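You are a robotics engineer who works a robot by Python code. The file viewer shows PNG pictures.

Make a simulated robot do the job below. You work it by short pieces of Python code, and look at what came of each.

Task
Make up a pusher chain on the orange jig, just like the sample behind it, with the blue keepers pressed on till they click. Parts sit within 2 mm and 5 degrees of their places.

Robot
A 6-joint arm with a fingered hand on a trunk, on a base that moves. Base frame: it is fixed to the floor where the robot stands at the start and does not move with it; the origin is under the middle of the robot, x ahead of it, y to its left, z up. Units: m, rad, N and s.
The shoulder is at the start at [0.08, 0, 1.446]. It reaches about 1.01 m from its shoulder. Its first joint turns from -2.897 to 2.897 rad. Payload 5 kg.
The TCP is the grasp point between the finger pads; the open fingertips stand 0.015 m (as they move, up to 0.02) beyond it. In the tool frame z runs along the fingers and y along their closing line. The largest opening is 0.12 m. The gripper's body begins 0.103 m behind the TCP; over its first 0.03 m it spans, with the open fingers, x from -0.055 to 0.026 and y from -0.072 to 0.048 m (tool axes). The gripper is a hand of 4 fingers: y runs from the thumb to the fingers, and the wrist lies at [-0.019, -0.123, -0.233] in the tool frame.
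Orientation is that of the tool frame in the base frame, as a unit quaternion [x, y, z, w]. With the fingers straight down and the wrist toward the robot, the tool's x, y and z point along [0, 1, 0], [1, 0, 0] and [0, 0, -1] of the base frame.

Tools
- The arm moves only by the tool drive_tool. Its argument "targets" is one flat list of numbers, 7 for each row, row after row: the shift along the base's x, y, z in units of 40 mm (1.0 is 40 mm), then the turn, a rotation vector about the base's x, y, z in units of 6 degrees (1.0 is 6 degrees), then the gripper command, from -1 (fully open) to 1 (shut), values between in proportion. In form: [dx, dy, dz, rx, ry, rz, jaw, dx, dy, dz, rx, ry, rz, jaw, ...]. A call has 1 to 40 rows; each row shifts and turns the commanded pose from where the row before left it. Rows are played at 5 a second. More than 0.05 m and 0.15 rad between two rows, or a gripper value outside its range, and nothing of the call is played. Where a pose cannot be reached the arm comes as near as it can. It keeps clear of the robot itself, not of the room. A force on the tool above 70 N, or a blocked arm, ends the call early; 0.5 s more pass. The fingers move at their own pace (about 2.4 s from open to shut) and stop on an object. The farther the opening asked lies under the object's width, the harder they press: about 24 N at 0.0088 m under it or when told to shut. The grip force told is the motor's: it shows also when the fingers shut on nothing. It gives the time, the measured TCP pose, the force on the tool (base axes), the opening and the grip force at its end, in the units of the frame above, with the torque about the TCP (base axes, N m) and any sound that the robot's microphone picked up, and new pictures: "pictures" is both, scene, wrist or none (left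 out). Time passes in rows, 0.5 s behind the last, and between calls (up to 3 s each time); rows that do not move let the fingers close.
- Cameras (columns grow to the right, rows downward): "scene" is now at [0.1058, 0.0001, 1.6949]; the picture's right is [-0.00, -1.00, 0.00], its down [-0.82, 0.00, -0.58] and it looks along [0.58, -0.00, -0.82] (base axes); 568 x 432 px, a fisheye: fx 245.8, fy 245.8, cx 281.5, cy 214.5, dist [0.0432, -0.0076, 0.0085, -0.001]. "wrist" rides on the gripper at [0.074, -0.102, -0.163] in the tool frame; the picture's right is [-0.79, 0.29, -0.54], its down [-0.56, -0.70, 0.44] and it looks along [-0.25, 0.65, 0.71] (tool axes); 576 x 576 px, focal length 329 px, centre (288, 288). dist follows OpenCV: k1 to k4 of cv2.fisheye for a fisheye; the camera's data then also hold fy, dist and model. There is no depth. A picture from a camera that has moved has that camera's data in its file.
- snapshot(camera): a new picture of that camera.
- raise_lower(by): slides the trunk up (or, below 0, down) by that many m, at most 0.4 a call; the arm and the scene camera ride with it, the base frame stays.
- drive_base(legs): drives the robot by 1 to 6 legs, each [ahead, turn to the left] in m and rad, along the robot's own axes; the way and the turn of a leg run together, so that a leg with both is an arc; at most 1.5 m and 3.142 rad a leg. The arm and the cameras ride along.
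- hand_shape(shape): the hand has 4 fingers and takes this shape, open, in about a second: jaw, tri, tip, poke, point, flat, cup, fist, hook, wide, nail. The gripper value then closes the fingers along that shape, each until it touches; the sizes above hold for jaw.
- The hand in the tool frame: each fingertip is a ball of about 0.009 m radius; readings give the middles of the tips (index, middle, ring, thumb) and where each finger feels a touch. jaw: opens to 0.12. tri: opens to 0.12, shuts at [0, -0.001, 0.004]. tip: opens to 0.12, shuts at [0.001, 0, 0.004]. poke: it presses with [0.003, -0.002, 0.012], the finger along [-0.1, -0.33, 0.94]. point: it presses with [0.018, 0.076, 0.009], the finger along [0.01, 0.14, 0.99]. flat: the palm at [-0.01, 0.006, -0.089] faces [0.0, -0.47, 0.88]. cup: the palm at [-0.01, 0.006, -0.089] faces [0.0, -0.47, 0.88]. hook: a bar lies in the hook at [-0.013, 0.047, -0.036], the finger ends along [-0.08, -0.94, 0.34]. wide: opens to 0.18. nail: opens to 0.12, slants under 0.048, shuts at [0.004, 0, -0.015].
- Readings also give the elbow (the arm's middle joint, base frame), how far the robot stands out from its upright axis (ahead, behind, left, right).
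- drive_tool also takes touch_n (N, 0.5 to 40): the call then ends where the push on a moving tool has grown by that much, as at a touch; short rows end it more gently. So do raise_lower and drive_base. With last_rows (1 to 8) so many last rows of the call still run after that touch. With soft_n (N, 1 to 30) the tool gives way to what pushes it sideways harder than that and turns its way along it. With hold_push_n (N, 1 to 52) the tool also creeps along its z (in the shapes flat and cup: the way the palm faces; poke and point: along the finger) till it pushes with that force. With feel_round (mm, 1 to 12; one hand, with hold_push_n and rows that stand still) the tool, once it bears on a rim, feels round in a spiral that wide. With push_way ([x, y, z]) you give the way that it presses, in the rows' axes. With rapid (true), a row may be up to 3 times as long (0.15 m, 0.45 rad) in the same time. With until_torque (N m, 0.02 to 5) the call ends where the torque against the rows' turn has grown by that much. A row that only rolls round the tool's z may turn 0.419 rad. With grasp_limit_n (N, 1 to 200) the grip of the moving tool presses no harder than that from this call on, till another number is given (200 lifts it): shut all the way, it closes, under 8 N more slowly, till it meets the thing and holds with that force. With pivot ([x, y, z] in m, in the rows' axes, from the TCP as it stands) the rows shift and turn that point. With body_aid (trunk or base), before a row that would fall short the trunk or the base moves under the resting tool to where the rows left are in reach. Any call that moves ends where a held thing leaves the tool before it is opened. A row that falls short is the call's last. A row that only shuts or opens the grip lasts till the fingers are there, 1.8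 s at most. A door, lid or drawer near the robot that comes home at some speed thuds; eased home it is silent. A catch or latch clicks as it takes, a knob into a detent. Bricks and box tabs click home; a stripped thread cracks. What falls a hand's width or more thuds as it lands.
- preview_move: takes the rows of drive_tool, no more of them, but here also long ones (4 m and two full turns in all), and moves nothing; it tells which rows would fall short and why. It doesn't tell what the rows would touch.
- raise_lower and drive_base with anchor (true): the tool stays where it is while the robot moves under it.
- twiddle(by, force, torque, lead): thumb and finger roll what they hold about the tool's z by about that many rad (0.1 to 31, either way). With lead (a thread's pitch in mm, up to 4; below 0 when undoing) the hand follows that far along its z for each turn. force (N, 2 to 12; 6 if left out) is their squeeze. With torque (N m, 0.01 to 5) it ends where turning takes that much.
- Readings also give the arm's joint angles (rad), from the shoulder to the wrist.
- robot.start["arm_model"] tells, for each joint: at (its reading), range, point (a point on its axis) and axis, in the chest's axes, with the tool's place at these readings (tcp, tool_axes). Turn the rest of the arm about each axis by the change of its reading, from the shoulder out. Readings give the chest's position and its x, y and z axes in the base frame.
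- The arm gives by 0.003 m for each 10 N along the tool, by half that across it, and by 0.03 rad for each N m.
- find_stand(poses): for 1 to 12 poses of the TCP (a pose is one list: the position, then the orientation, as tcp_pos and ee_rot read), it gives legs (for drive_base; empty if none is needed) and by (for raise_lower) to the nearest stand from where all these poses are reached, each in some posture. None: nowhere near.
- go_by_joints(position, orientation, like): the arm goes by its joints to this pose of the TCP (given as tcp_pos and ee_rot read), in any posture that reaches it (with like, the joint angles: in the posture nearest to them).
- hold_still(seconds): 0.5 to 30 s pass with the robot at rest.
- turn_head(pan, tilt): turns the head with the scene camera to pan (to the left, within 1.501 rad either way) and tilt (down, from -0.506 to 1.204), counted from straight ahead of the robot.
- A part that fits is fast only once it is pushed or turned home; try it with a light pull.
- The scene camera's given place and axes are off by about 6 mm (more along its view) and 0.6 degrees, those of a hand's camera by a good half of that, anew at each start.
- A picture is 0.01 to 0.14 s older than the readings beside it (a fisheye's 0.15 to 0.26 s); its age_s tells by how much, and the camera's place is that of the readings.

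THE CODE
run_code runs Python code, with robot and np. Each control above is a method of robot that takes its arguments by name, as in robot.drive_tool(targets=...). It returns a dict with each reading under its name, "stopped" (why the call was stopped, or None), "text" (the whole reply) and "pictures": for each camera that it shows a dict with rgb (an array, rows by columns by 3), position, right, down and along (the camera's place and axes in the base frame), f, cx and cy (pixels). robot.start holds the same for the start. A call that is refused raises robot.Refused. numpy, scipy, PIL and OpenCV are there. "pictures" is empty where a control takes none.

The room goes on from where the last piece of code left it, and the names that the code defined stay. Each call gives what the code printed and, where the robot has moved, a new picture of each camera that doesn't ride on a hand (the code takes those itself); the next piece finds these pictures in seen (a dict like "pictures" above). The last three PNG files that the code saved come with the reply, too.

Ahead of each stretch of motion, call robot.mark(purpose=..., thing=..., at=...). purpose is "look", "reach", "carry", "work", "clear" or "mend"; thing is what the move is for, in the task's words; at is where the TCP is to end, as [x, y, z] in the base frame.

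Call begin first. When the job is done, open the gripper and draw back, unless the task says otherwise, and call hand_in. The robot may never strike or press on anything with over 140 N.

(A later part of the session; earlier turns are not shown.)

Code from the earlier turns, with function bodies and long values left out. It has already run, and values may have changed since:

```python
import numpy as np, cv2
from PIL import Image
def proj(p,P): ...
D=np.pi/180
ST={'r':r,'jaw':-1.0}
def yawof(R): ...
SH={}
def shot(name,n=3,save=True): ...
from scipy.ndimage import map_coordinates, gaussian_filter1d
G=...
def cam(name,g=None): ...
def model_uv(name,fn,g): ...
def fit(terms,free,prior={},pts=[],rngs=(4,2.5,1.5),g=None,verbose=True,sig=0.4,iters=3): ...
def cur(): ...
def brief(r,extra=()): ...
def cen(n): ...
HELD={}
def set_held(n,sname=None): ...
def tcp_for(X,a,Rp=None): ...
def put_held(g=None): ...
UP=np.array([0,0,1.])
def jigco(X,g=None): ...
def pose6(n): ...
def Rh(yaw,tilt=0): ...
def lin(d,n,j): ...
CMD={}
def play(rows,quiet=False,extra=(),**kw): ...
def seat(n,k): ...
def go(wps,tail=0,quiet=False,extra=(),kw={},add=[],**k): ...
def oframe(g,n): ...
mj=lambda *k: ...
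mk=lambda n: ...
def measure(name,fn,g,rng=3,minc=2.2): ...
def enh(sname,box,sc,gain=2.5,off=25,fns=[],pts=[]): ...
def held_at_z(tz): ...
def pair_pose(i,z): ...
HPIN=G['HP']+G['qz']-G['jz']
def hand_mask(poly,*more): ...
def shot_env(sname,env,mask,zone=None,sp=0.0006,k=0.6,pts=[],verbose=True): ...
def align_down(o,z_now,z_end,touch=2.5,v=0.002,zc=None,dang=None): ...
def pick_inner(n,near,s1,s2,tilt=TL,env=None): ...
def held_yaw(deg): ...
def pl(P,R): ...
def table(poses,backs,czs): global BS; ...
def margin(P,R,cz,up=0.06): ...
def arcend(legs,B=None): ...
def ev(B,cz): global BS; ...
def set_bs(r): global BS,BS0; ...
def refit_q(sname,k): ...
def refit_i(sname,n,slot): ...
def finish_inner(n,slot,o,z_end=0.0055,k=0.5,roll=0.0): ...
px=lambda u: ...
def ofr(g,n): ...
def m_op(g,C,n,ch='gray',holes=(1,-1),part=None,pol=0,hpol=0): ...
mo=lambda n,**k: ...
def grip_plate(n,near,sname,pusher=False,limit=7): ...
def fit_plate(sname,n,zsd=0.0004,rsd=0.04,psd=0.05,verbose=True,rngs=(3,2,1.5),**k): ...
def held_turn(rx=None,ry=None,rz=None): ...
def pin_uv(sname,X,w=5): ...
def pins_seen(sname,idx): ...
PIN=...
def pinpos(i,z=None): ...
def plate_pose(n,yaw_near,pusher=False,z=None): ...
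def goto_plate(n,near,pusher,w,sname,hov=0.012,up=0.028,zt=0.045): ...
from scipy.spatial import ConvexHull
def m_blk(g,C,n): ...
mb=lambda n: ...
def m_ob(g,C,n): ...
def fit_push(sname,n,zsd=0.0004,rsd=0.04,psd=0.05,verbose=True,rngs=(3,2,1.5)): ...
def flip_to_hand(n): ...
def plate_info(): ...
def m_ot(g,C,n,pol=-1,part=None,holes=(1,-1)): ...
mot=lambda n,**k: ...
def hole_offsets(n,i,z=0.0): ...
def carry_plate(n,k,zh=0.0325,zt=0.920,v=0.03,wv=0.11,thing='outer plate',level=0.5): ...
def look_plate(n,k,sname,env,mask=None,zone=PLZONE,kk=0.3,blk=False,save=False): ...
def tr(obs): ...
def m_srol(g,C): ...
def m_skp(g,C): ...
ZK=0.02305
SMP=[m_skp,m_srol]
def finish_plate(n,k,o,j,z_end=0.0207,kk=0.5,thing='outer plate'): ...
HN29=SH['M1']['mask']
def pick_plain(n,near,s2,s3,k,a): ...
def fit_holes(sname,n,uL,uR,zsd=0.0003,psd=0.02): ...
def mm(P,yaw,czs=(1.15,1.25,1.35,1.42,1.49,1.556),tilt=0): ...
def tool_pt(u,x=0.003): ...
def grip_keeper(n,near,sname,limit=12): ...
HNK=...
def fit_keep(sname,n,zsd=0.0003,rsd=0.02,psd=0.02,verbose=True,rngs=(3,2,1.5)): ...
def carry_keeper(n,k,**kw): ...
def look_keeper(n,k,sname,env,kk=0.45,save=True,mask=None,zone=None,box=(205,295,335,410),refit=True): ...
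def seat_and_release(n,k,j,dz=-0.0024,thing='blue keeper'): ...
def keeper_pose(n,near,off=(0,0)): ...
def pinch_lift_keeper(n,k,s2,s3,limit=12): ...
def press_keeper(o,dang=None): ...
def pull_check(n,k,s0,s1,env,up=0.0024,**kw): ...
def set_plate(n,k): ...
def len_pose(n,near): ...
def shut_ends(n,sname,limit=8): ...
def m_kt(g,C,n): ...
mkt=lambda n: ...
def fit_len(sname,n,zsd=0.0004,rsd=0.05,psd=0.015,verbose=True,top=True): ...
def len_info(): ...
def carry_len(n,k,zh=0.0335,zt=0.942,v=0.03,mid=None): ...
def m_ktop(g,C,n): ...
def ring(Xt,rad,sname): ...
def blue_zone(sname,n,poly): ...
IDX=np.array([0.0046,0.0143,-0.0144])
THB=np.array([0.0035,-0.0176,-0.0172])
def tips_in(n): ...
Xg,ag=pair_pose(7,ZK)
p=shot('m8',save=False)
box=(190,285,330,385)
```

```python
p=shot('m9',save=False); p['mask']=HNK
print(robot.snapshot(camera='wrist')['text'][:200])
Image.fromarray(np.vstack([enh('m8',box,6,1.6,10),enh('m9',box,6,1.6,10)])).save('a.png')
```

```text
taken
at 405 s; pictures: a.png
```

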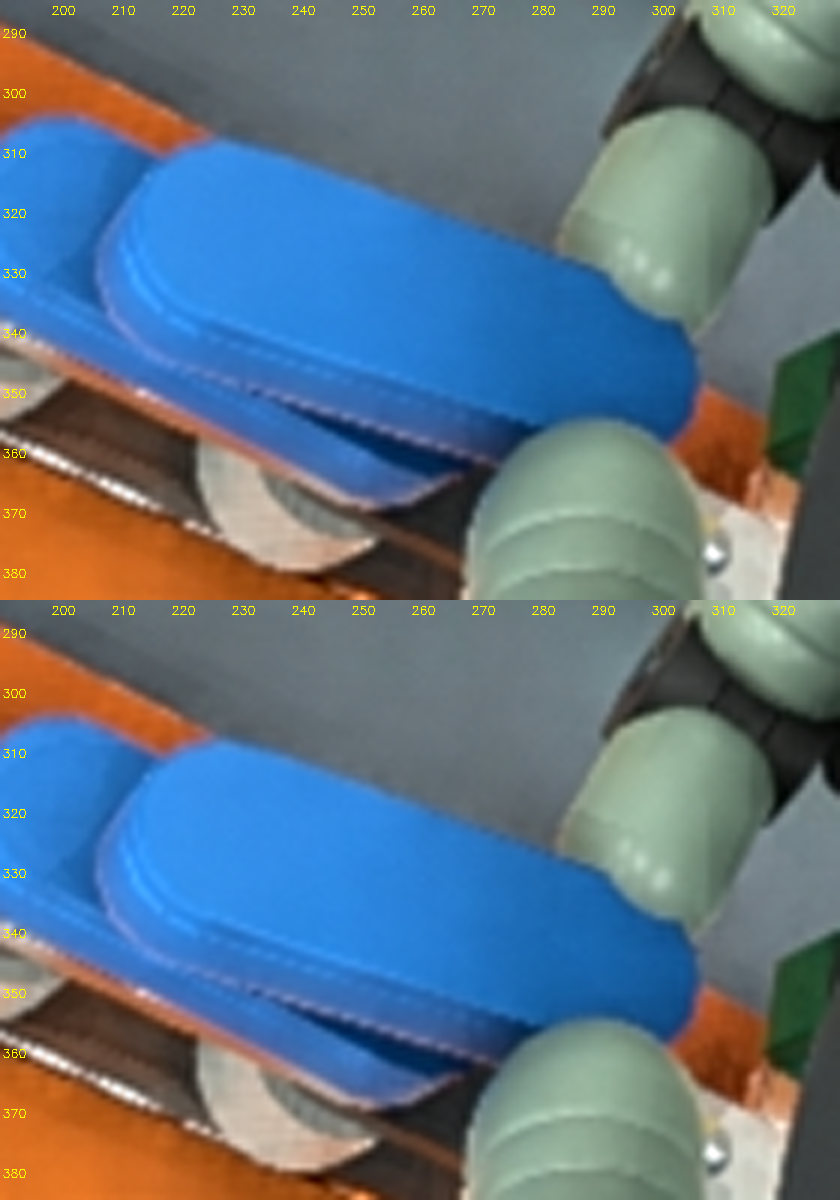

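```python
SH['m8']['mask']=hand_mask(HNK,[(170,290),(226,296),(226,312),(215,332),(236,346),(230,375),(170,375)])
put_held()
def ridge_pts(sname,n,sel,rng=4):
    img=SH[sname]['rgb'].astype(float); ch=cv2.GaussianBlur(img[...,0]/(img[...,2]+10),(0,0),0.5)
    uv=model_uv(sname,mk(n),G); c=uv.mean(0); out=[]
    for i,u in enumerate(uv):
        if not sel(u): continue
        T=uv[(i+1)%len(uv)]-uv[i-1]; N=np.array([T[1],-T[0]]); N/=np.linalg.norm(N); N*=np.sign(N@(u-c))
        s=np.arange(-rng,rng+.01,0.1); q=u+s[:,None]*N
        v=cv2.remap(ch.astype(np.float32),q[:,0].astype(np.float32)[None],q[:,1].astype(np.float32)[None],cv2.INTER_CUBIC)[0]
        out.append(q[np.argmax(v)])
    return np.array(out)
rp=ridge_pts('m8','k2',lambda u:u[0]<268 and u[1]>318+0.0*u[0] and u[1]>318+(u[0]-215)*0.45,5)
a=enh('m8',box,7,1.6,10,[mk('k2')])
for q in rp: cv2.circle(a,(int((q[0]-box[0]+.5)*7),int((q[1]-box[1]+.5)*7)),2,(255,255,0),-1)
Image.fromarray(a).save('a.png')
```

```text
at 405 s; pictures: a.png
```

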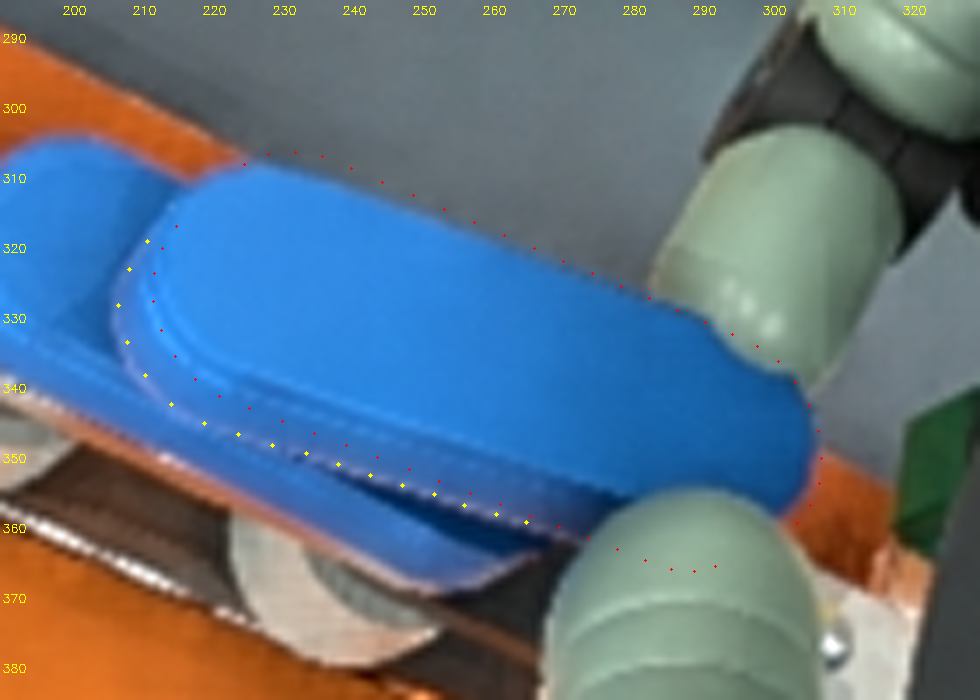

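```python
from scipy.optimize import least_squares
def sil_fit(sname,n,Q,prior,g=None):
    keys=pose6(n); x0=np.array([G[k] for k in keys]); c=cam(sname)
    th=np.linspace(0,2*np.pi,160,endpoint=False); S=np.c_[np.sign(np.cos(th))*G['pitch']/2+G['WK']/2*np.cos(th),G['WK']/2*np.sin(th)]
    def res(x):
        h=dict(G); h.update(zip(keys,x0+x*1e-3)); O,R=oframe(h,n)
        V=np.vstack([O+np.c_[S,np.full(len(S),z)]@R.T for z in (0,G['HK'])]); uv=proj(c,V); E=ConvexHull(uv).equations
        e=(Q@E[:,:2].T+E[:,2]).max(1)
        return np.r_[e/0.35,prior(h)]
    s=least_squares(res,np.zeros(6),diff_step=None,x_scale=1.0,jac='3-point',loss='soft_l1')
    G.update(zip(keys,x0+s.x*1e-3)); C=np.linalg.inv(s.jac.T@s.jac)
    print({k:(round(G[k]/D,1) if k[-1] in 'arp' else round(G[k]*1e3,1),round(np.sqrt(C[i,i])*(1e-3/D if k[-1] in 'arp' else 1),1)) for i,k in enumerate(keys)},'rms',np.sqrt(np.mean(s.fun[:len(Q)]**2))*0.35)
q,nn,ok=measure('m8',mk('k2'),G,5); Q=np.vstack([q[ok&((q[:,1]<335)|(q[:,0]>295))&(q[:,0]>226)],rp])
P,R=cur()
def pri(h):
    O,Rk=oframe(h,'k2'); m=(P+R.apply((IDX+THB)/2)-O)@Rk
    return np.array([(m[2]-0.0075)/0.001,m[1]/0.001,h['k2r']/0.05])
sil_fit('m8','k2',Q,pri); tips_in('k2'); set_held('k2'); plate_info()
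O,Rk=oframe(G,'k2'); print('ends z',[(jigco(O+Rk@[x,0,0])*1e3).round(1) for x in (0.0276,0.019,-0.019)])
a=enh('m8',box,7,1.6,10,[mk('k2')])
for u in Q: cv2.circle(a,(int((u[0]-box[0]+.5)*7),int((u[1]-box[1]+.5)*7)),2,(255,255,0),-1)
Image.fromarray(a).save('a.png')
```

```text
{'k2x': (np.float64(683.7), np.float64(0.3)), 'k2y': (np.float64(26.8), np.float64(0.3)), 'k2z': (np.float64(914.7), np.float64(0.5)), 'k2a': (np.float64(83.2), np.float64(0.5)), 'k2r': (np.float64(1.1), np.float64(2.6)), 'k2p': (np.float64(0.1), np.float64(0.9))} rms 0.13959911230145394
index [-24.4 -15.1   5.4] thumb [-17.1  16.    7.6]
held: t [24.2 -6.7 -9.4] turn [  0.9   0.2 -15.2] 
ends z [array([15.8,  6.9, 41.9]), array([ 7.3,  5.7, 41.9]), array([-30.3,   0.3,  42. ])]
at 405 s; pictures: a.png
```

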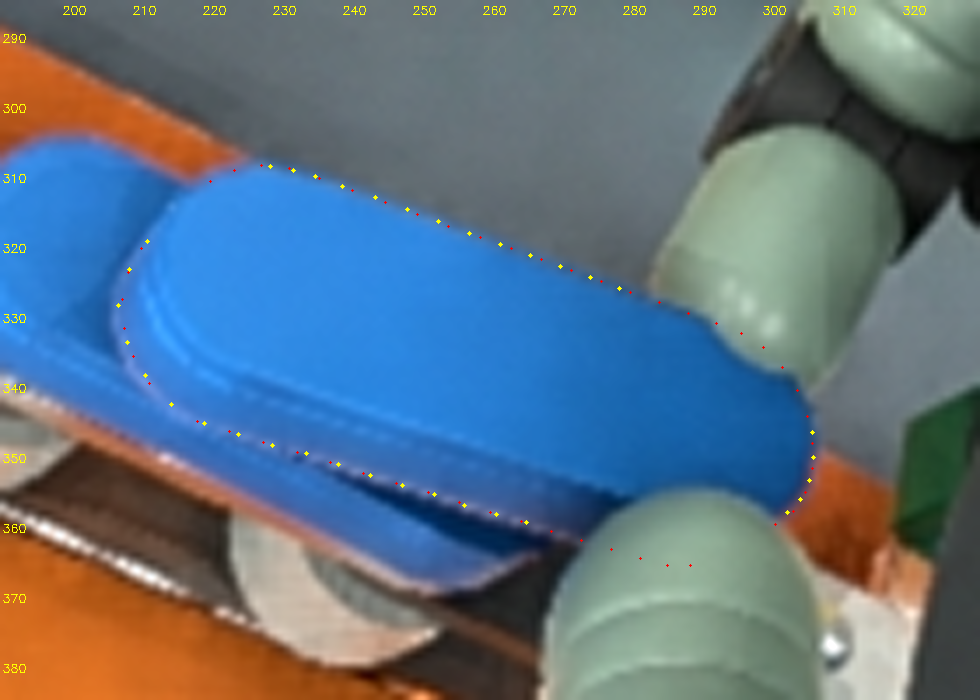

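```python
r=robot.hold_still(seconds=2.0); ST['r']=r; brief(r,('fingertips',))
p=shot('m10',save=False); p['mask']=HNK
Image.fromarray(np.vstack([enh('m9',box,6,1.6,10,[mk('k2')]),enh('m10',box,6,1.6,10,[mk('k2')])])).save('a.png')
```

```text
t 406.9 tcp [0.6809 0.0018 0.9054] yaw -22.01 z_t [-0.005 -0.007] F [0.8, -1.2, 0.1] w 0.0098 gf 11.9 stop: None
    mean force: [0.14, -0.14, -0.11]
    fingertips: [[0.0052, 0.0134, -0.0151], [-0.0106, -0.003, -0.0689], [-0.0331, -0.0046, -0.0771], [0.0031, -0.0173, -0.0166]]
    touch: [[0.0055, 0.0067, -0.0158], -, -, [0.0042, -0.0098, -0.0176]]
at 407 s; pictures: scene, a.png
```

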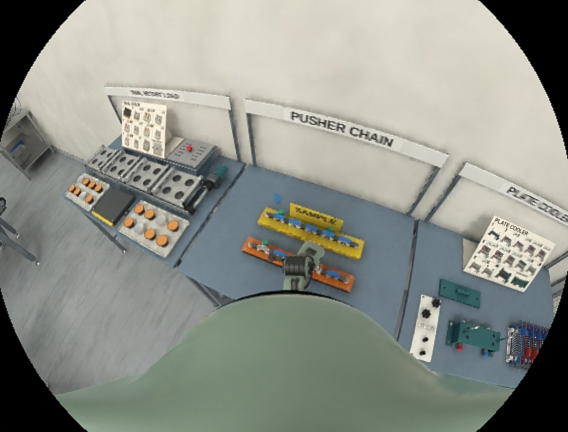

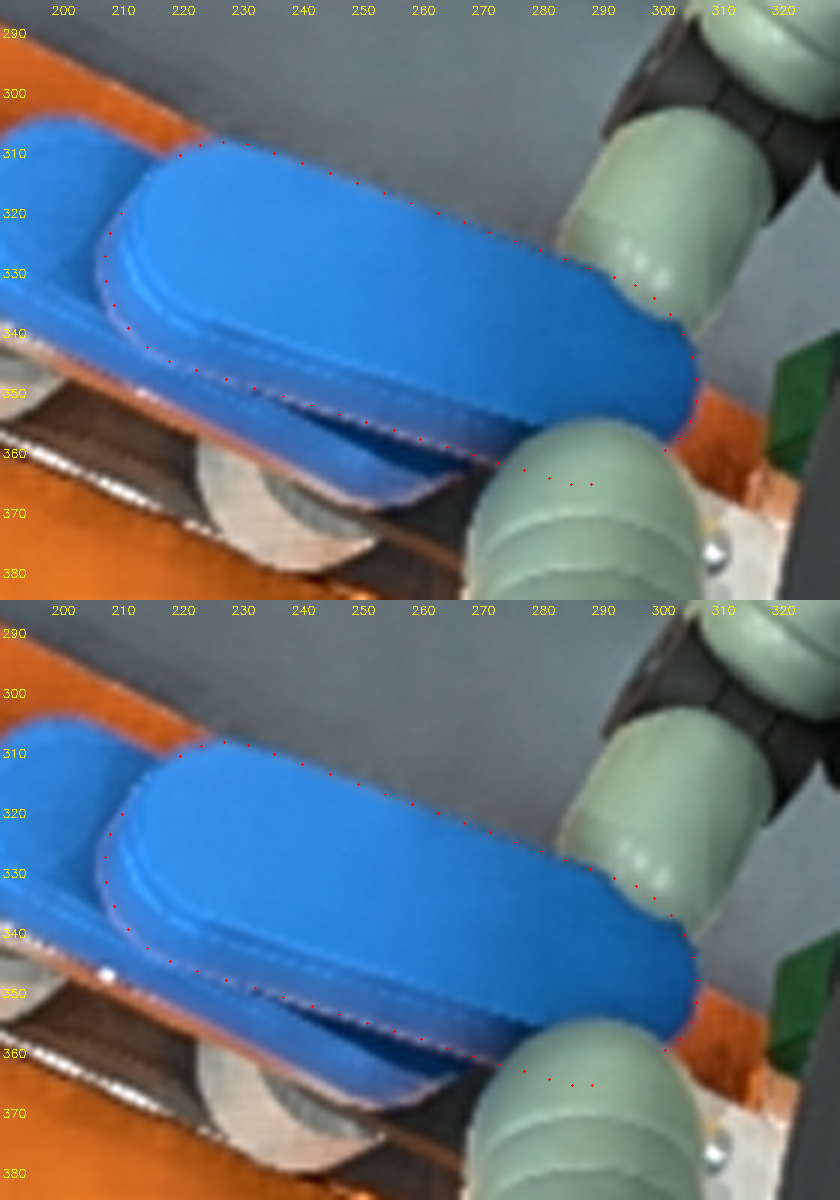

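```python
def fit_sil(sname,n,zprior=None,rng=3,sel=None,psd=0.04,rsd=0.05):
    for rg in (rng,2):
        q,nn,ok=measure(sname,mk(n),G,rg); Q=q[ok] if sel is None else q[ok&np.array([sel(u) for u in q])]
        P,R=cur(); tz=HELD['t'][2] if zprior is None else zprior
        def pri(h):
            O,Rk=oframe(h,n); m=(P+R.apply((IDX+THB)/2)-O)@Rk; near=R.inv().apply(O+Rk@[-0.019,0,0]-P)
            return np.array([(near[2]-tz)/0.0006,m[1]/0.001,h[n+'r']/rsd,h[n+'p']/psd])
        sil_fit(sname,n,Q,pri)
    tips_in(n); set_held(n); plate_info(); return Q
X,a_=pair_pose(7,0.035); Pt,Rt=tcp_for(X,a_); Rt=Rh(yawof(Rt)); Pt=X-Rt.apply(HELD['t']); P0=CMD['P'].copy(); print(yawof(Rt)/D,Pt,P0)
robot.mark(purpose='carry',thing='blue keeper',at=[float(x) for x in Pt-(0.035-ZK)*UP])
zt=P0[2]+0.006
wps=[(np.r_[(P0+0.15*(Pt-P0))[:2],zt],None),(np.r_[(P0+0.97*(Pt-P0))[:2],zt-0.001],Rt),(Pt,Rt)]
r=go(wps,v=0.012,wv=0.05,blend=0.004,dec=4,tail=2,extra=('fingertips',))
p=shot('m11'); p['mask']=HNK
EZONE=[(195,295),(240,295),(315,330),(315,375),(195,355)]
shot_env('m11',[mj(),mk('k3'),mk('k4'),mk('k5')]+SMP,HNK,EZONE,k=0.45); put_held()
Image.fromarray(np.vstack([enh('m11',box,6,1.6,10,[mk('k2'),mot('o4')]),enh('m11',box,6,1.6,10)])).save('a.png')
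```

```text
-31.33474723778153 [ 0.6628 -0.061   0.8984] [0.6813 0.0037 0.906 ]
t 409.4 tcp [ 0.6617 -0.0634  0.8996] yaw -31.17 z_t [ 0.    -0.001] F [-0.5, 0.0, -0.9] w 0.0099 gf 12.1 stop: None
    mean force: [0.3, -0.12, 0.26]
    fingertips: [[0.0049, 0.0122, -0.0155], [-0.0106, -0.003, -0.0689], [-0.0331, -0.0046, -0.0771], [0.0031, -0.0173, -0.0166]]
    touch: [[0.0062, 0.0076, -0.0166], -, -, [0.0049, -0.0105, -0.0167]]
m11 n29 0.18 | m11 n0 -1.00 | m11 n40 0.98 | m11 n2 0.95 | m11 n117 0.45 | m11 n81 0.24
m11_0 0.24+-0.15, m11_1 0.24+-0.22, m11_2 -0.78+-0.27, m11_3 0.87+-0.74, m11_4 1.28+-0.94, m11_5 0.65+-0.69
   seen - commanded (mm, mrad) [-1.  -2.1  0.3] [0.2 1.1 3.5]
at 409 s; pictures: scene, w.png, a.png
```

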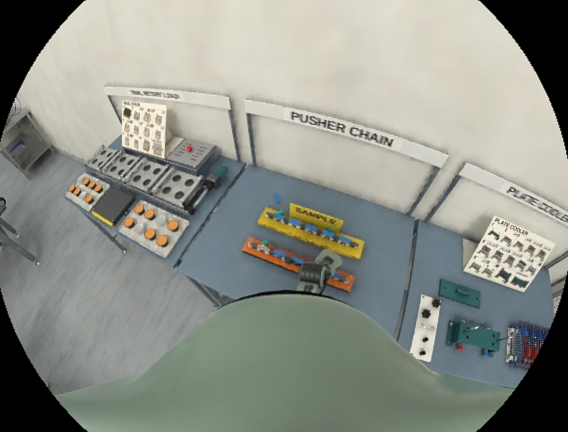

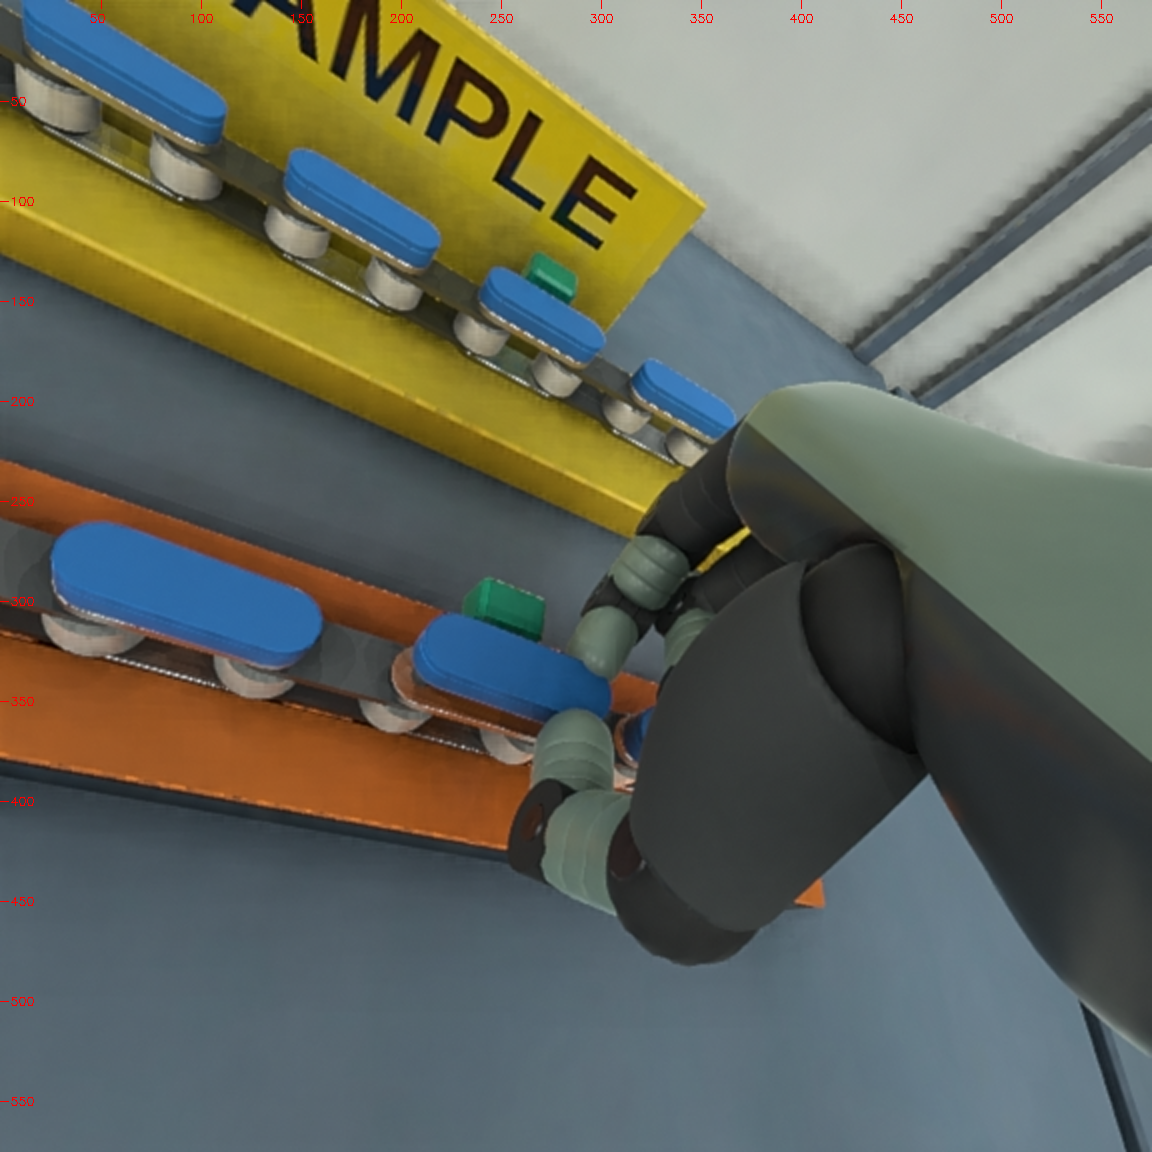

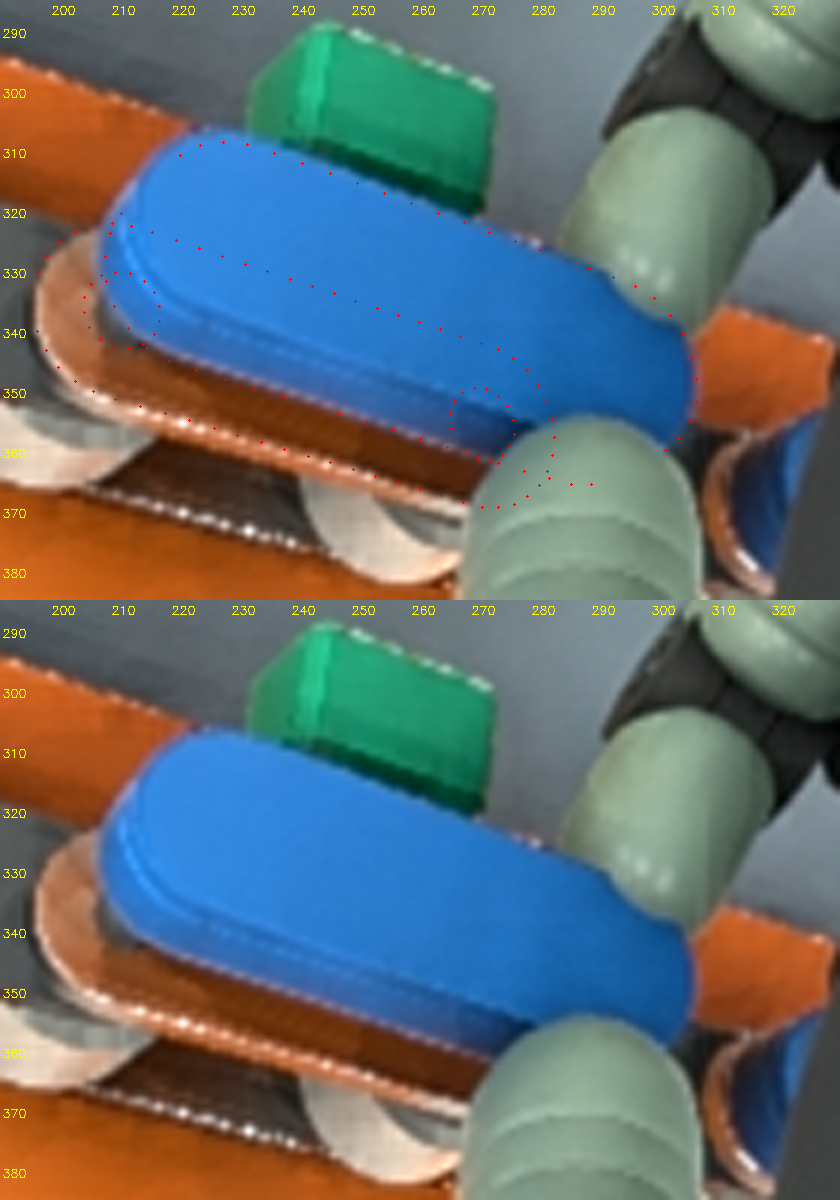

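```python
SH['m11']['mask']=HNK
Q=fit_sil('m11','k2',zprior=-0.0092,psd=0.08)
o=hole_offsets('k2',7)
a=enh('m11',box,7,1.6,10,[mk('k2'),mb('o4')],[pinpos(7),pinpos(8),pinpos(7,ZK)])
for u in Q: cv2.circle(a,(int((u[0]-box[0]+.5)*7),int((u[1]-box[1]+.5)*7)),2,(255,255,0),-1)
Image.fromarray(a).save('a.png'); print(PIN[7],PIN[8])
```

```text
{'k2x': (np.float64(668.6), np.float64(0.3)), 'k2y': (np.float64(-37.8), np.float64(0.3)), 'k2z': (np.float64(909.2), np.float64(0.6)), 'k2a': (np.float64(72.7), np.float64(0.5)), 'k2r': (np.float64(1.4), np.float64(2.1)), 'k2p': (np.float64(-0.2), np.float64(0.9))} rms 0.19620341287527146
{'k2x': (np.float64(668.6), np.float64(0.3)), 'k2y': (np.float64(-37.8), np.float64(0.4)), 'k2z': (np.float64(909.2), np.float64(0.6)), 'k2a': (np.float64(72.8), np.float64(0.5)), 'k2r': (np.float64(1.6), np.float64(2.1)), 'k2p': (np.float64(-0.4), np.float64(0.9))} rms 0.19878601533073323
index [-25.  -15.8   4.4] thumb [-18.4  15.4   6.3]
held: t [ 25.1  -7.2 -10.6] turn [  1.6   0.2 -13.9] 
holes off the pins (s,t) and height, mm: left [-1.28  0.43 36.53] right [-1.25  1.13 36.29] roll 1.6 pitch -0.4
(-0.4, -0.25) (-0.4, 0.55)
at 409 s; pictures: a.png
```

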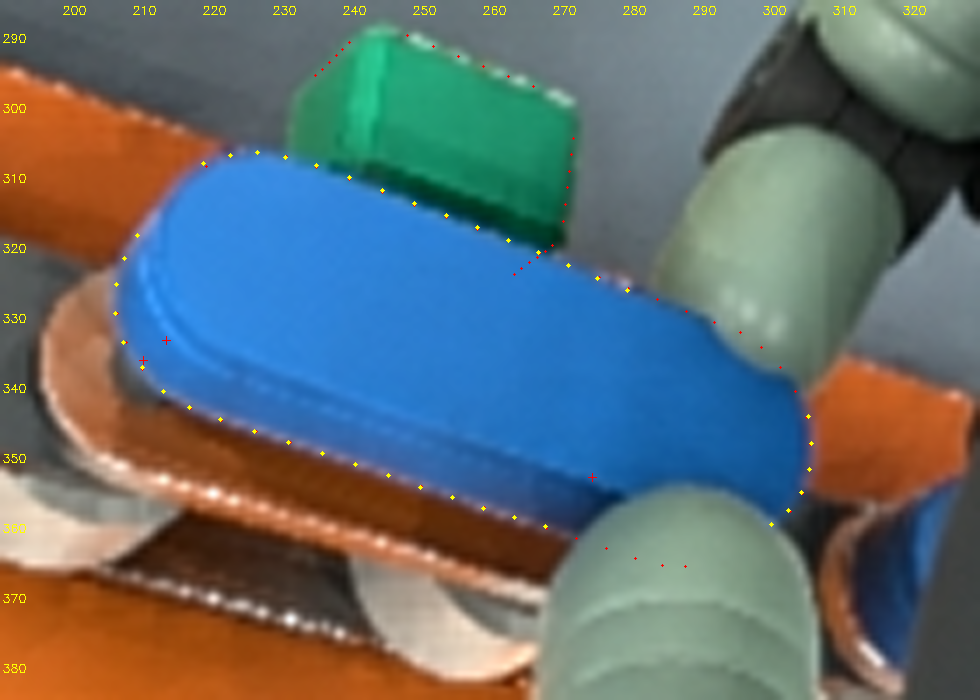

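```python
held_at_z(-0.0099); put_held(); o=hole_offsets('k2',7)
robot.mark(purpose='work',thing='blue keeper',at=[float(x) for x in CMD['P']-(o[:,2].mean()-ZK)*UP])
r=align_down(o,o[:,2].mean(),0.0292,touch=2.5,v=0.0022,zc=0.032)
p=shot('m12',save=False); p['mask']=HNK
shot_env('m12',[mj(),mk('k4'),mb('o4')]+SMP,HNK,EZONE,k=0.3); put_held()
Q=fit_sil('m12','k2',zprior=-0.0095,psd=0.08); held_at_z(-0.0099); put_held(); o=hole_offsets('k2',7)
Image.fromarray(np.vstack([enh('m12',box,6,1.6,10,[mk('k2'),mot('o4')]),enh('m12',box,6,1.6,10)])).save('a.png')
```

```text
holes off the pins (s,t) and height, mm: left [-1.59  0.11 35.88] right [-1.56  0.8  35.63] roll 1.6 pitch -0.4
t 410.4 tcp [ 0.663  -0.0609  0.8914] yaw -30.23 z_t [0. 0.] F [0.3, -0.3, 0.3] w 0.0098 gf 12.2 stop: None
    fingertips: [[0.0058, 0.0124, -0.0147], [-0.0106, -0.003, -0.0689], [-0.0331, -0.0046, -0.0771], [0.0031, -0.0173, -0.0166]]
    touch: [[0.006, 0.0074, -0.0161], -, -, [0.005, -0.0098, -0.0168]]
m12 n32 0.15 | m12 n38 1.08 | m12 n17 0.27 | m12 n111 0.45 | m12 n77 0.23
m12_0 0.09+-0.14, m12_1 -0.61+-0.20, m12_2 -0.14+-0.24, m12_3 -0.43+-0.74, m12_4 1.37+-0.87, m12_5 0.65+-0.67
   seen - commanded (mm, mrad) [-0.2  0.2 -0.9] [-0.4  0.8  0.2]
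{'k2x': (np.float64(670.1), np.float64(0.3)), 'k2y': (np.float64(-36.5), np.float64(0.4)), 'k2z': (np.float64(902.4), np.float64(0.6)), 'k2a': (np.float64(72.9), np.float64(0.5)), 'k2r': (np.float64(-0.5), np.float64(1.9)), 'k2p': (np.float64(-2.1), np.float64(0.9))} rms 0.19088220571875905
{'k2x': (np.float64(670.1), np.float64(0.3)), 'k2y': (np.float64(-36.5), np.float64(0.3)), 'k2z': (np.float64(902.5), np.float64(0.6)), 'k2a': (np.float64(73.0), np.float64(0.5)), 'k2r': (np.float64(-0.4), np.float64(2.1)), 'k2p': (np.float64(-2.4), np.float64(0.8))} rms 0.19556208579897436
index [-24.7 -15.5   4.1] thumb [-18.4  15.8   6.8]
held: t [ 25.2  -6.4 -11.3] turn [ -0.2   2.5 -13.2] 
holes off the pins (s,t) and height, mm: left [-0.23 -1.3  29.13] right [-0.17 -0.71 27.53] roll -0.4 pitch -2.4
at 410 s; pictures: scene, a.png
```

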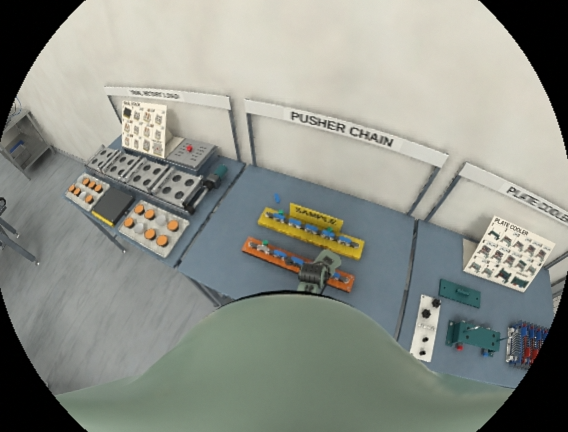

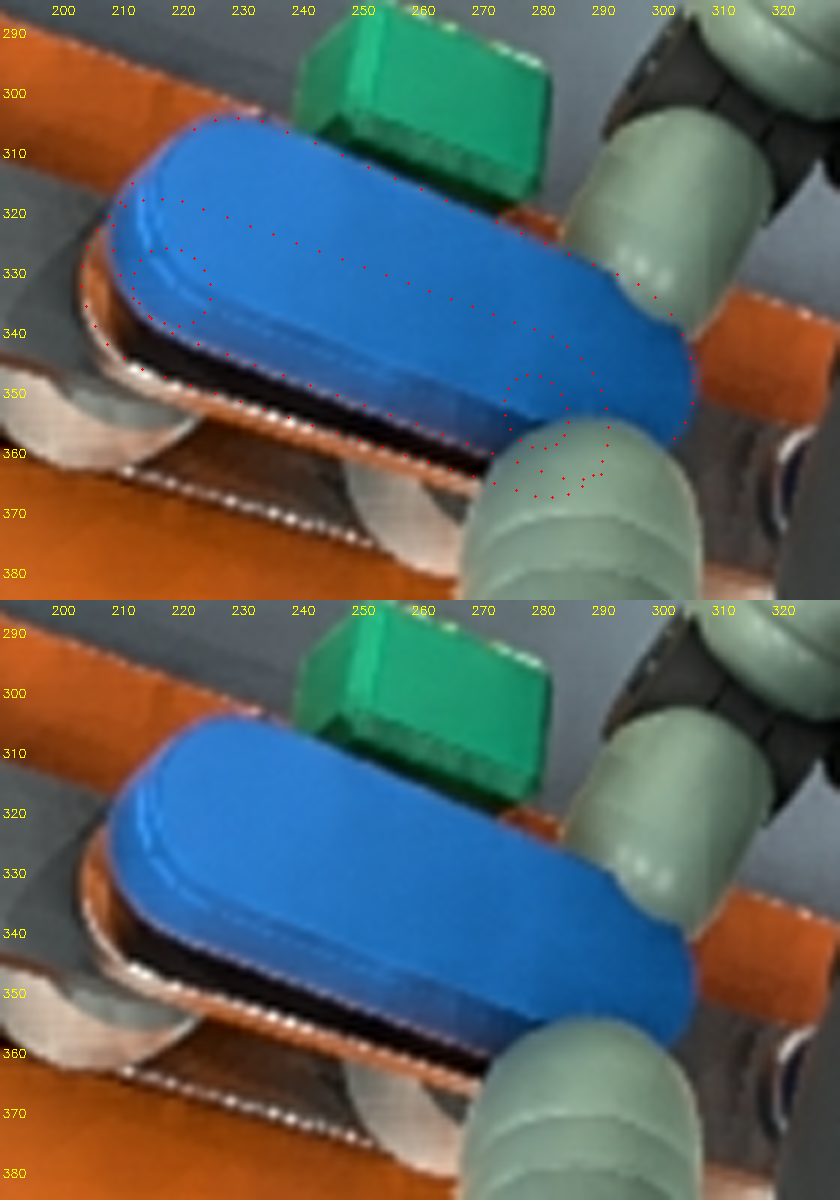

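```python
def hull_pts(sname,n,g=None,step=2.5):
    g=G if g is None else g; c=cam(sname)
    th=np.linspace(0,2*np.pi,160,endpoint=False); S=np.c_[np.sign(np.cos(th))*G['pitch']/2+G['WK']/2*np.cos(th),G['WK']/2*np.sin(th)]
    O,R=oframe(g,n); uv=proj(c,np.vstack([O+np.c_[S,np.full(len(S),z)]@R.T for z in (0,G['HK'])])); V=uv[ConvexHull(uv).vertices]; V=np.vstack([V,V[:1]])
    L=np.r_[0,np.cumsum(np.linalg.norm(np.diff(V,axis=0),axis=1))]; s=np.arange(0,L[-1],step)
    f=lambda s:np.c_[np.interp(s%L[-1],L,V[:,0]),np.interp(s%L[-1],L,V[:,1])]
    U=f(s); T=f(s+1)-f(s-1); T/=np.linalg.norm(T,axis=1)[:,None]; N=np.c_[T[:,1],-T[:,0]]; N*=np.sign(np.einsum('ij,ij->i',N,U-U.mean(0)))[:,None]
    return U,N,T
def mix_edges(sname,n,mask=None,mind=35,g=None):
    U,N,T=hull_pts(sname,n,g); img=SH[sname]['rgb'].astype(float); s=np.arange(-3,3.01,0.1); out=[]
    mask=SH[sname]['mask'] if mask is None else mask
    for u,nn,t in zip(U,N,T):
        if mask[int(round(u[1])),int(round(u[0]))]: continue
        pr=0
        for o in (-1,0,1):
            q=u+s[:,None]*nn+o*t; pr=pr+np.stack([map_coordinates(img[...,k],[q[:,1],q[:,0]],order=3,mode='nearest',prefilter=False) for k in range(3)],1)/3
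        fg=pr[4:11].mean(0); bg=pr[-11:-4].mean(0); d=bg-fg
        if np.linalg.norm(d)<mind or (bg[2]-bg[0])>0.6*(fg[2]-fg[0]): continue
        m=(pr-fg)@d/(d@d); i=np.where((m[:-1]<0.5)&(m[1:]>=0.5))[0]
        if len(i)!=1: continue
        i=i[0]; out.append(u+nn*(s[i]+0.1*(0.5-m[i])/(m[i+1]-m[i])))
    return np.array(out)
def pose_at(sname):
    c=cam(sname); return c
keep={k:G[k] for k in pose6('k2')}; keepH=dict(HELD)
print([k for k in SH][-45:])
ims=[]
for sn in ('m11','m12'):
    pass
SH['m12']['mask']=HNK
for psd,p0 in ((1,0),(0.002,0),(0.002,0.03)):
    G.update(keep)
    for it in range(2):
        Q=mix_edges('m12','k2'); sil_fit('m12','k2',Q,lambda h:np.array([h['k2r']/0.05,(h['k2p']-p0)/psd]))
    set_held('k2'); plate_info(); tips_in('k2'); hole_offsets('k2',7)
a=enh('m12',box,7,1.6,10,[mk('k2')])
for u in Q: cv2.circle(a,(int((u[0]-box[0]+.5)*7),int((u[1]-box[1]+.5)*7)),2,(255,255,0),-1)
Image.fromarray(a).save('a.png'); G.update(keep); HELD.update(keepH)
```

```text
['Q5', 'Q6', 'R1', 'R2', 'R3', 'R4', 'R5', 'S1', 'S2', 'S3', 'S4', 'S5', 'S6', 'S7', 'T1', 'T2', 'T3', 'T4', 'T5', 'T6', 'U1', 'U2', 'U3', 'U4', 'U5', 'U6', 'U7', 'V1', 'V2', 'V3', 'V4', 'V5', 'V6', 'm1', 'm2', 'm3', 'm4', 'm5', 'm6', 'm7', 'm8', 'm9', 'm10', 'm11', 'm12']
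{'k2x': (np.float64(668.3), np.float64(0.3)), 'k2y': (np.float64(-34.2), np.float64(0.3)), 'k2z': (np.float64(906.1), np.float64(0.5)), 'k2a': (np.float64(74.9), np.float64(0.4)), 'k2r': (np.float64(1.6), np.float64(1.9)), 'k2p': (np.float64(-6.3), np.float64(0.5))} rms 0.2728028338359681
{'k2x': (np.float64(668.0), np.float64(0.3)), 'k2y': (np.float64(-33.8), np.float64(0.3)), 'k2z': (np.float64(906.6), np.float64(0.5)), 'k2a': (np.float64(75.1), np.float64(0.5)), 'k2r': (np.float64(2.2), np.float64(1.8)), 'k2p': (np.float64(-6.5), np.float64(0.5))} rms 0.2624621901996931
held: t [ 26.5  -9.5 -15.4] turn [  3.    6.3 -15.2] 
index [-27.3 -17.2   2.8] thumb [-19.8  14.    3.6]
holes off the pins (s,t) and height, mm: left [ 2.34  2.69 36.  ] right [ 2.59  1.97 31.66] roll 2.2 pitch -6.5
{'k2x': (np.float64(669.2), np.float64(0.3)), 'k2y': (np.float64(-35.6), np.float64(0.3)), 'k2z': (np.float64(903.9), np.float64(0.5)), 'k2a': (np.float64(72.9), np.float64(0.6)), 'k2r': (np.float64(-0.0), np.float64(1.8)), 'k2p': (np.float64(-2.7), np.float64(0.8))} rms 0.4155272911399579
{'k2x': (np.float64(669.1), np.float64(0.3)), 'k2y': (np.float64(-35.4), np.float64(0.3)), 'k2z': (np.float64(904.2), np.float64(0.6)), 'k2a': (np.float64(72.8), np.float64(0.5)), 'k2r': (np.float64(-0.1), np.float64(1.8)), 'k2p': (np.float64(-2.6), np.float64(0.7))} rms 0.4024973081011818
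held: t [ 25.6  -7.8 -13. ] turn [  0.2   2.7 -13. ] 
index [-25.4 -16.8   2.6] thumb [-19.2  14.5   5.2]
holes off the pins (s,t) and height, mm: left [ 1.16  0.58 32.26] right [ 1.23  1.29 30.52] roll -0.1 pitch -2.6
{'k2x': (np.float64(669.2), np.float64(0.3)), 'k2y': (np.float64(-35.6), np.float64(0.3)), 'k2z': (np.float64(903.9), np.float64(0.5)), 'k2a': (np.float64(72.9), np.float64(0.6)), 'k2r': (np.float64(-0.0), np.float64(1.8)), 'k2p': (np.float64(-2.7), np.float64(0.8))} rms 0.4158369534469768
{'k2x': (np.float64(669.1), np.float64(0.3)), 'k2y': (np.float64(-35.4), np.float64(0.3)), 'k2z': (np.float64(904.2), np.float64(0.6)), 'k2a': (np.float64(72.8), np.float64(0.5)), 'k2r': (np.float64(-0.1), np.float64(1.8)), 'k2p': (np.float64(-2.6), np.float64(0.7))} rms 0.40277909684228497
held: t [ 25.6  -7.8 -13. ] turn [  0.1   2.7 -13. ] 
index [-25.4 -16.8   2.6] thumb [-19.2  14.5   5.2]
holes off the pins (s,t) and height, mm: left [ 1.16  0.57 32.26] right [ 1.23  1.29 30.52] roll -0.1 pitch -2.6
at 410 s; pictures: a.png
```

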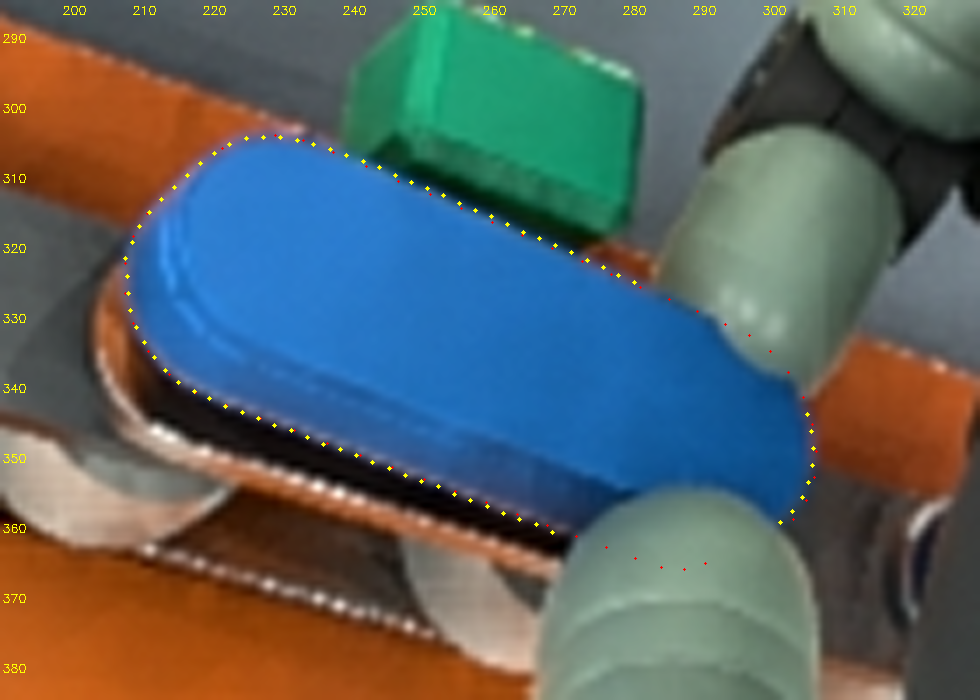

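```python
def ray_off(n,i,z=HPIN):
    """where the sight lines through the two holes cut the level z, off the pins"""
    O,R=oframe(G,n); C=cam(ST['last'])['position']; o=[]
    for s,k in ((1,i),(-1,i+1)):
        X=O+R@[s*0.01905,0,0]; d=X-C; X=C+d*(G['jz']+z-C[2])/d[2]; o.append(jigco(X)-jigco(pinpos(k,0)))
    o=np.array(o); print('at level %.1f: left'%(z*1e3),(o[0,:2]*1e3).round(2),'right',(o[1,:2]*1e3).round(2)); return o
ST['last']='m12'; o=ray_off('k2',7); o[1,1]+=0.0003
o[0,1]-=0.0001
r=align_down(o,HPIN,HPIN-0.0003,touch=3.0,v=0.001,zc=HPIN-0.0001)
def look_end(sn,n,i,env,k=0.0,tz=-0.0097):
    p=shot(sn,save=False); p['mask']=HNK; ST['last']=sn
    shot_env(sn,env,HNK,EZONE,k=k,verbose=False); put_held()
    import io,contextlib
    with contextlib.redirect_stdout(io.StringIO()): fit_sil(sn,n,zprior=tz,psd=0.03)
    plate_info(); hole_offsets(n,i); return ray_off(n,i)
ENV3=[mj(),mk('k4'),mb('o4')]+SMP
o=look_end('m13','k2',7,ENV3)
Image.fromarray(np.vstack([enh('m12',box,6,1.6,10),enh('m13',box,6,1.6,10,[mk('k2'),mot('o4')])])).save('a.png')
```

```text
at level 27.7: left [-0.7  -2.02] right [-0.04 -0.6 ]
t 411.7 tcp [ 0.663 -0.061  0.891] yaw -27.58 z_t [-0.    -0.001] F [0.9, -0.8, -0.3] w 0.0095 gf 12.1 stop: None
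    fingertips: [[0.0058, 0.0124, -0.0147], [-0.0106, -0.003, -0.0689], [-0.0331, -0.0046, -0.0771], [0.0028, -0.018, -0.0157]]
    touch: [[0.0068, 0.0062, -0.0163], -, -, [0.0051, -0.0098, -0.0174]]
   seen - commanded (mm, mrad) [-0.4  0.2 -0. ] [-0.2  1.3 -0.4]
held: t [ 25.5  -8.5 -11.6] turn [  2.4   2.2 -15.6] 
holes off the pins (s,t) and height, mm: left [ 1.46  4.74 30.55] right [ 1.55  1.91 28.91] roll 2.2 pitch -2.5
at level 27.7: left [0.59 3.29] right [0.9 1.3]
at 412 s; pictures: scene, a.png
```

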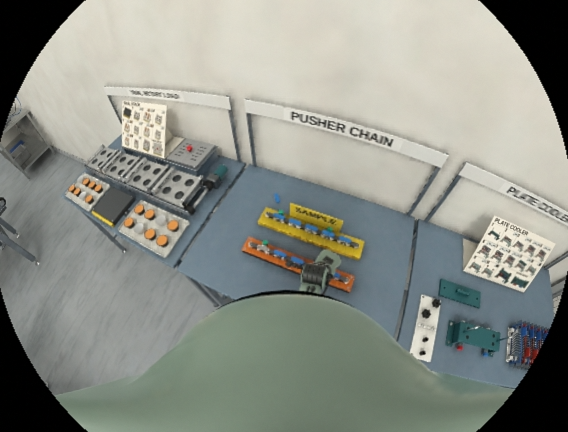

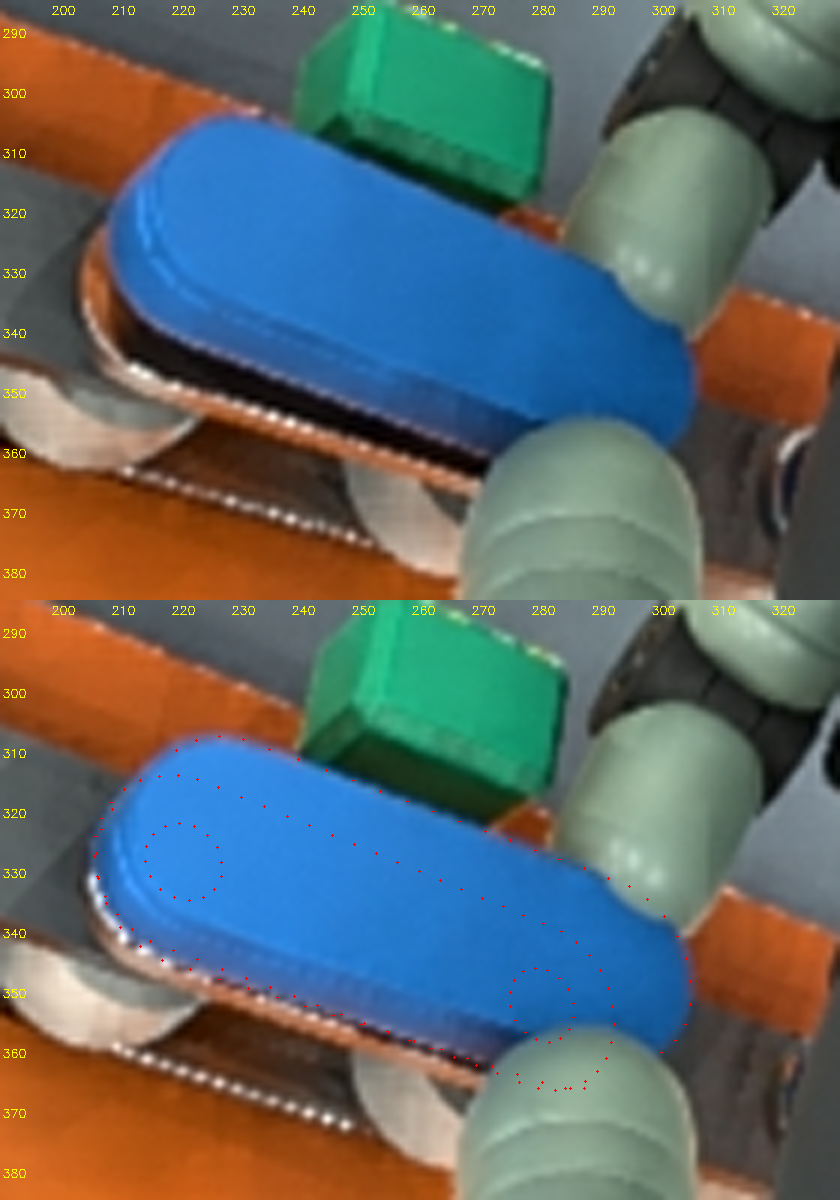

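```python
r=play(lin(-0.004*UP,4,1.0),touch_n=6.0,extra=('fingertips',))
o=look_end('m14','k2',7,ENV3); ray_off('k2',7,ZK)
Image.fromarray(np.vstack([enh('m13',box,6,1.6,10),enh('m14',box,6,1.6,10)])).save('a.png')
```

```text
t 413.0 tcp [ 0.6632 -0.0623  0.8886] yaw -27.64 z_t [0. 0.] F [-0.5, -1.3, 0.8] w 0.0061 gf 11.9 stop: None
    fingertips: [[0.006, 0.009, -0.0175], [-0.0106, -0.003, -0.0689], [-0.0331, -0.0046, -0.0771], [0.0035, -0.0146, -0.0158]]
    touch: [[0.0067, 0.0065, -0.0163], -, -, [0.0058, -0.0095, -0.0097]]
   seen - commanded (mm, mrad) [ 0.3 -0.7  1.2] [ 1.2  0.7 -1.4]
held: t [ 27.7 -10.9 -17.1] turn [  4.9   5.2 -17.5] 
holes off the pins (s,t) and height, mm: left [ 3.42  6.26 34.35] right [ 3.75  2.36 30.44] roll 4.1 pitch -5.9
at level 27.7: left [1.4  2.81] right [2.24 0.93]
at level 23.1: left [-0.04  0.35] right [-0.38 -1.56]
at 413 s; pictures: scene, a.png
```

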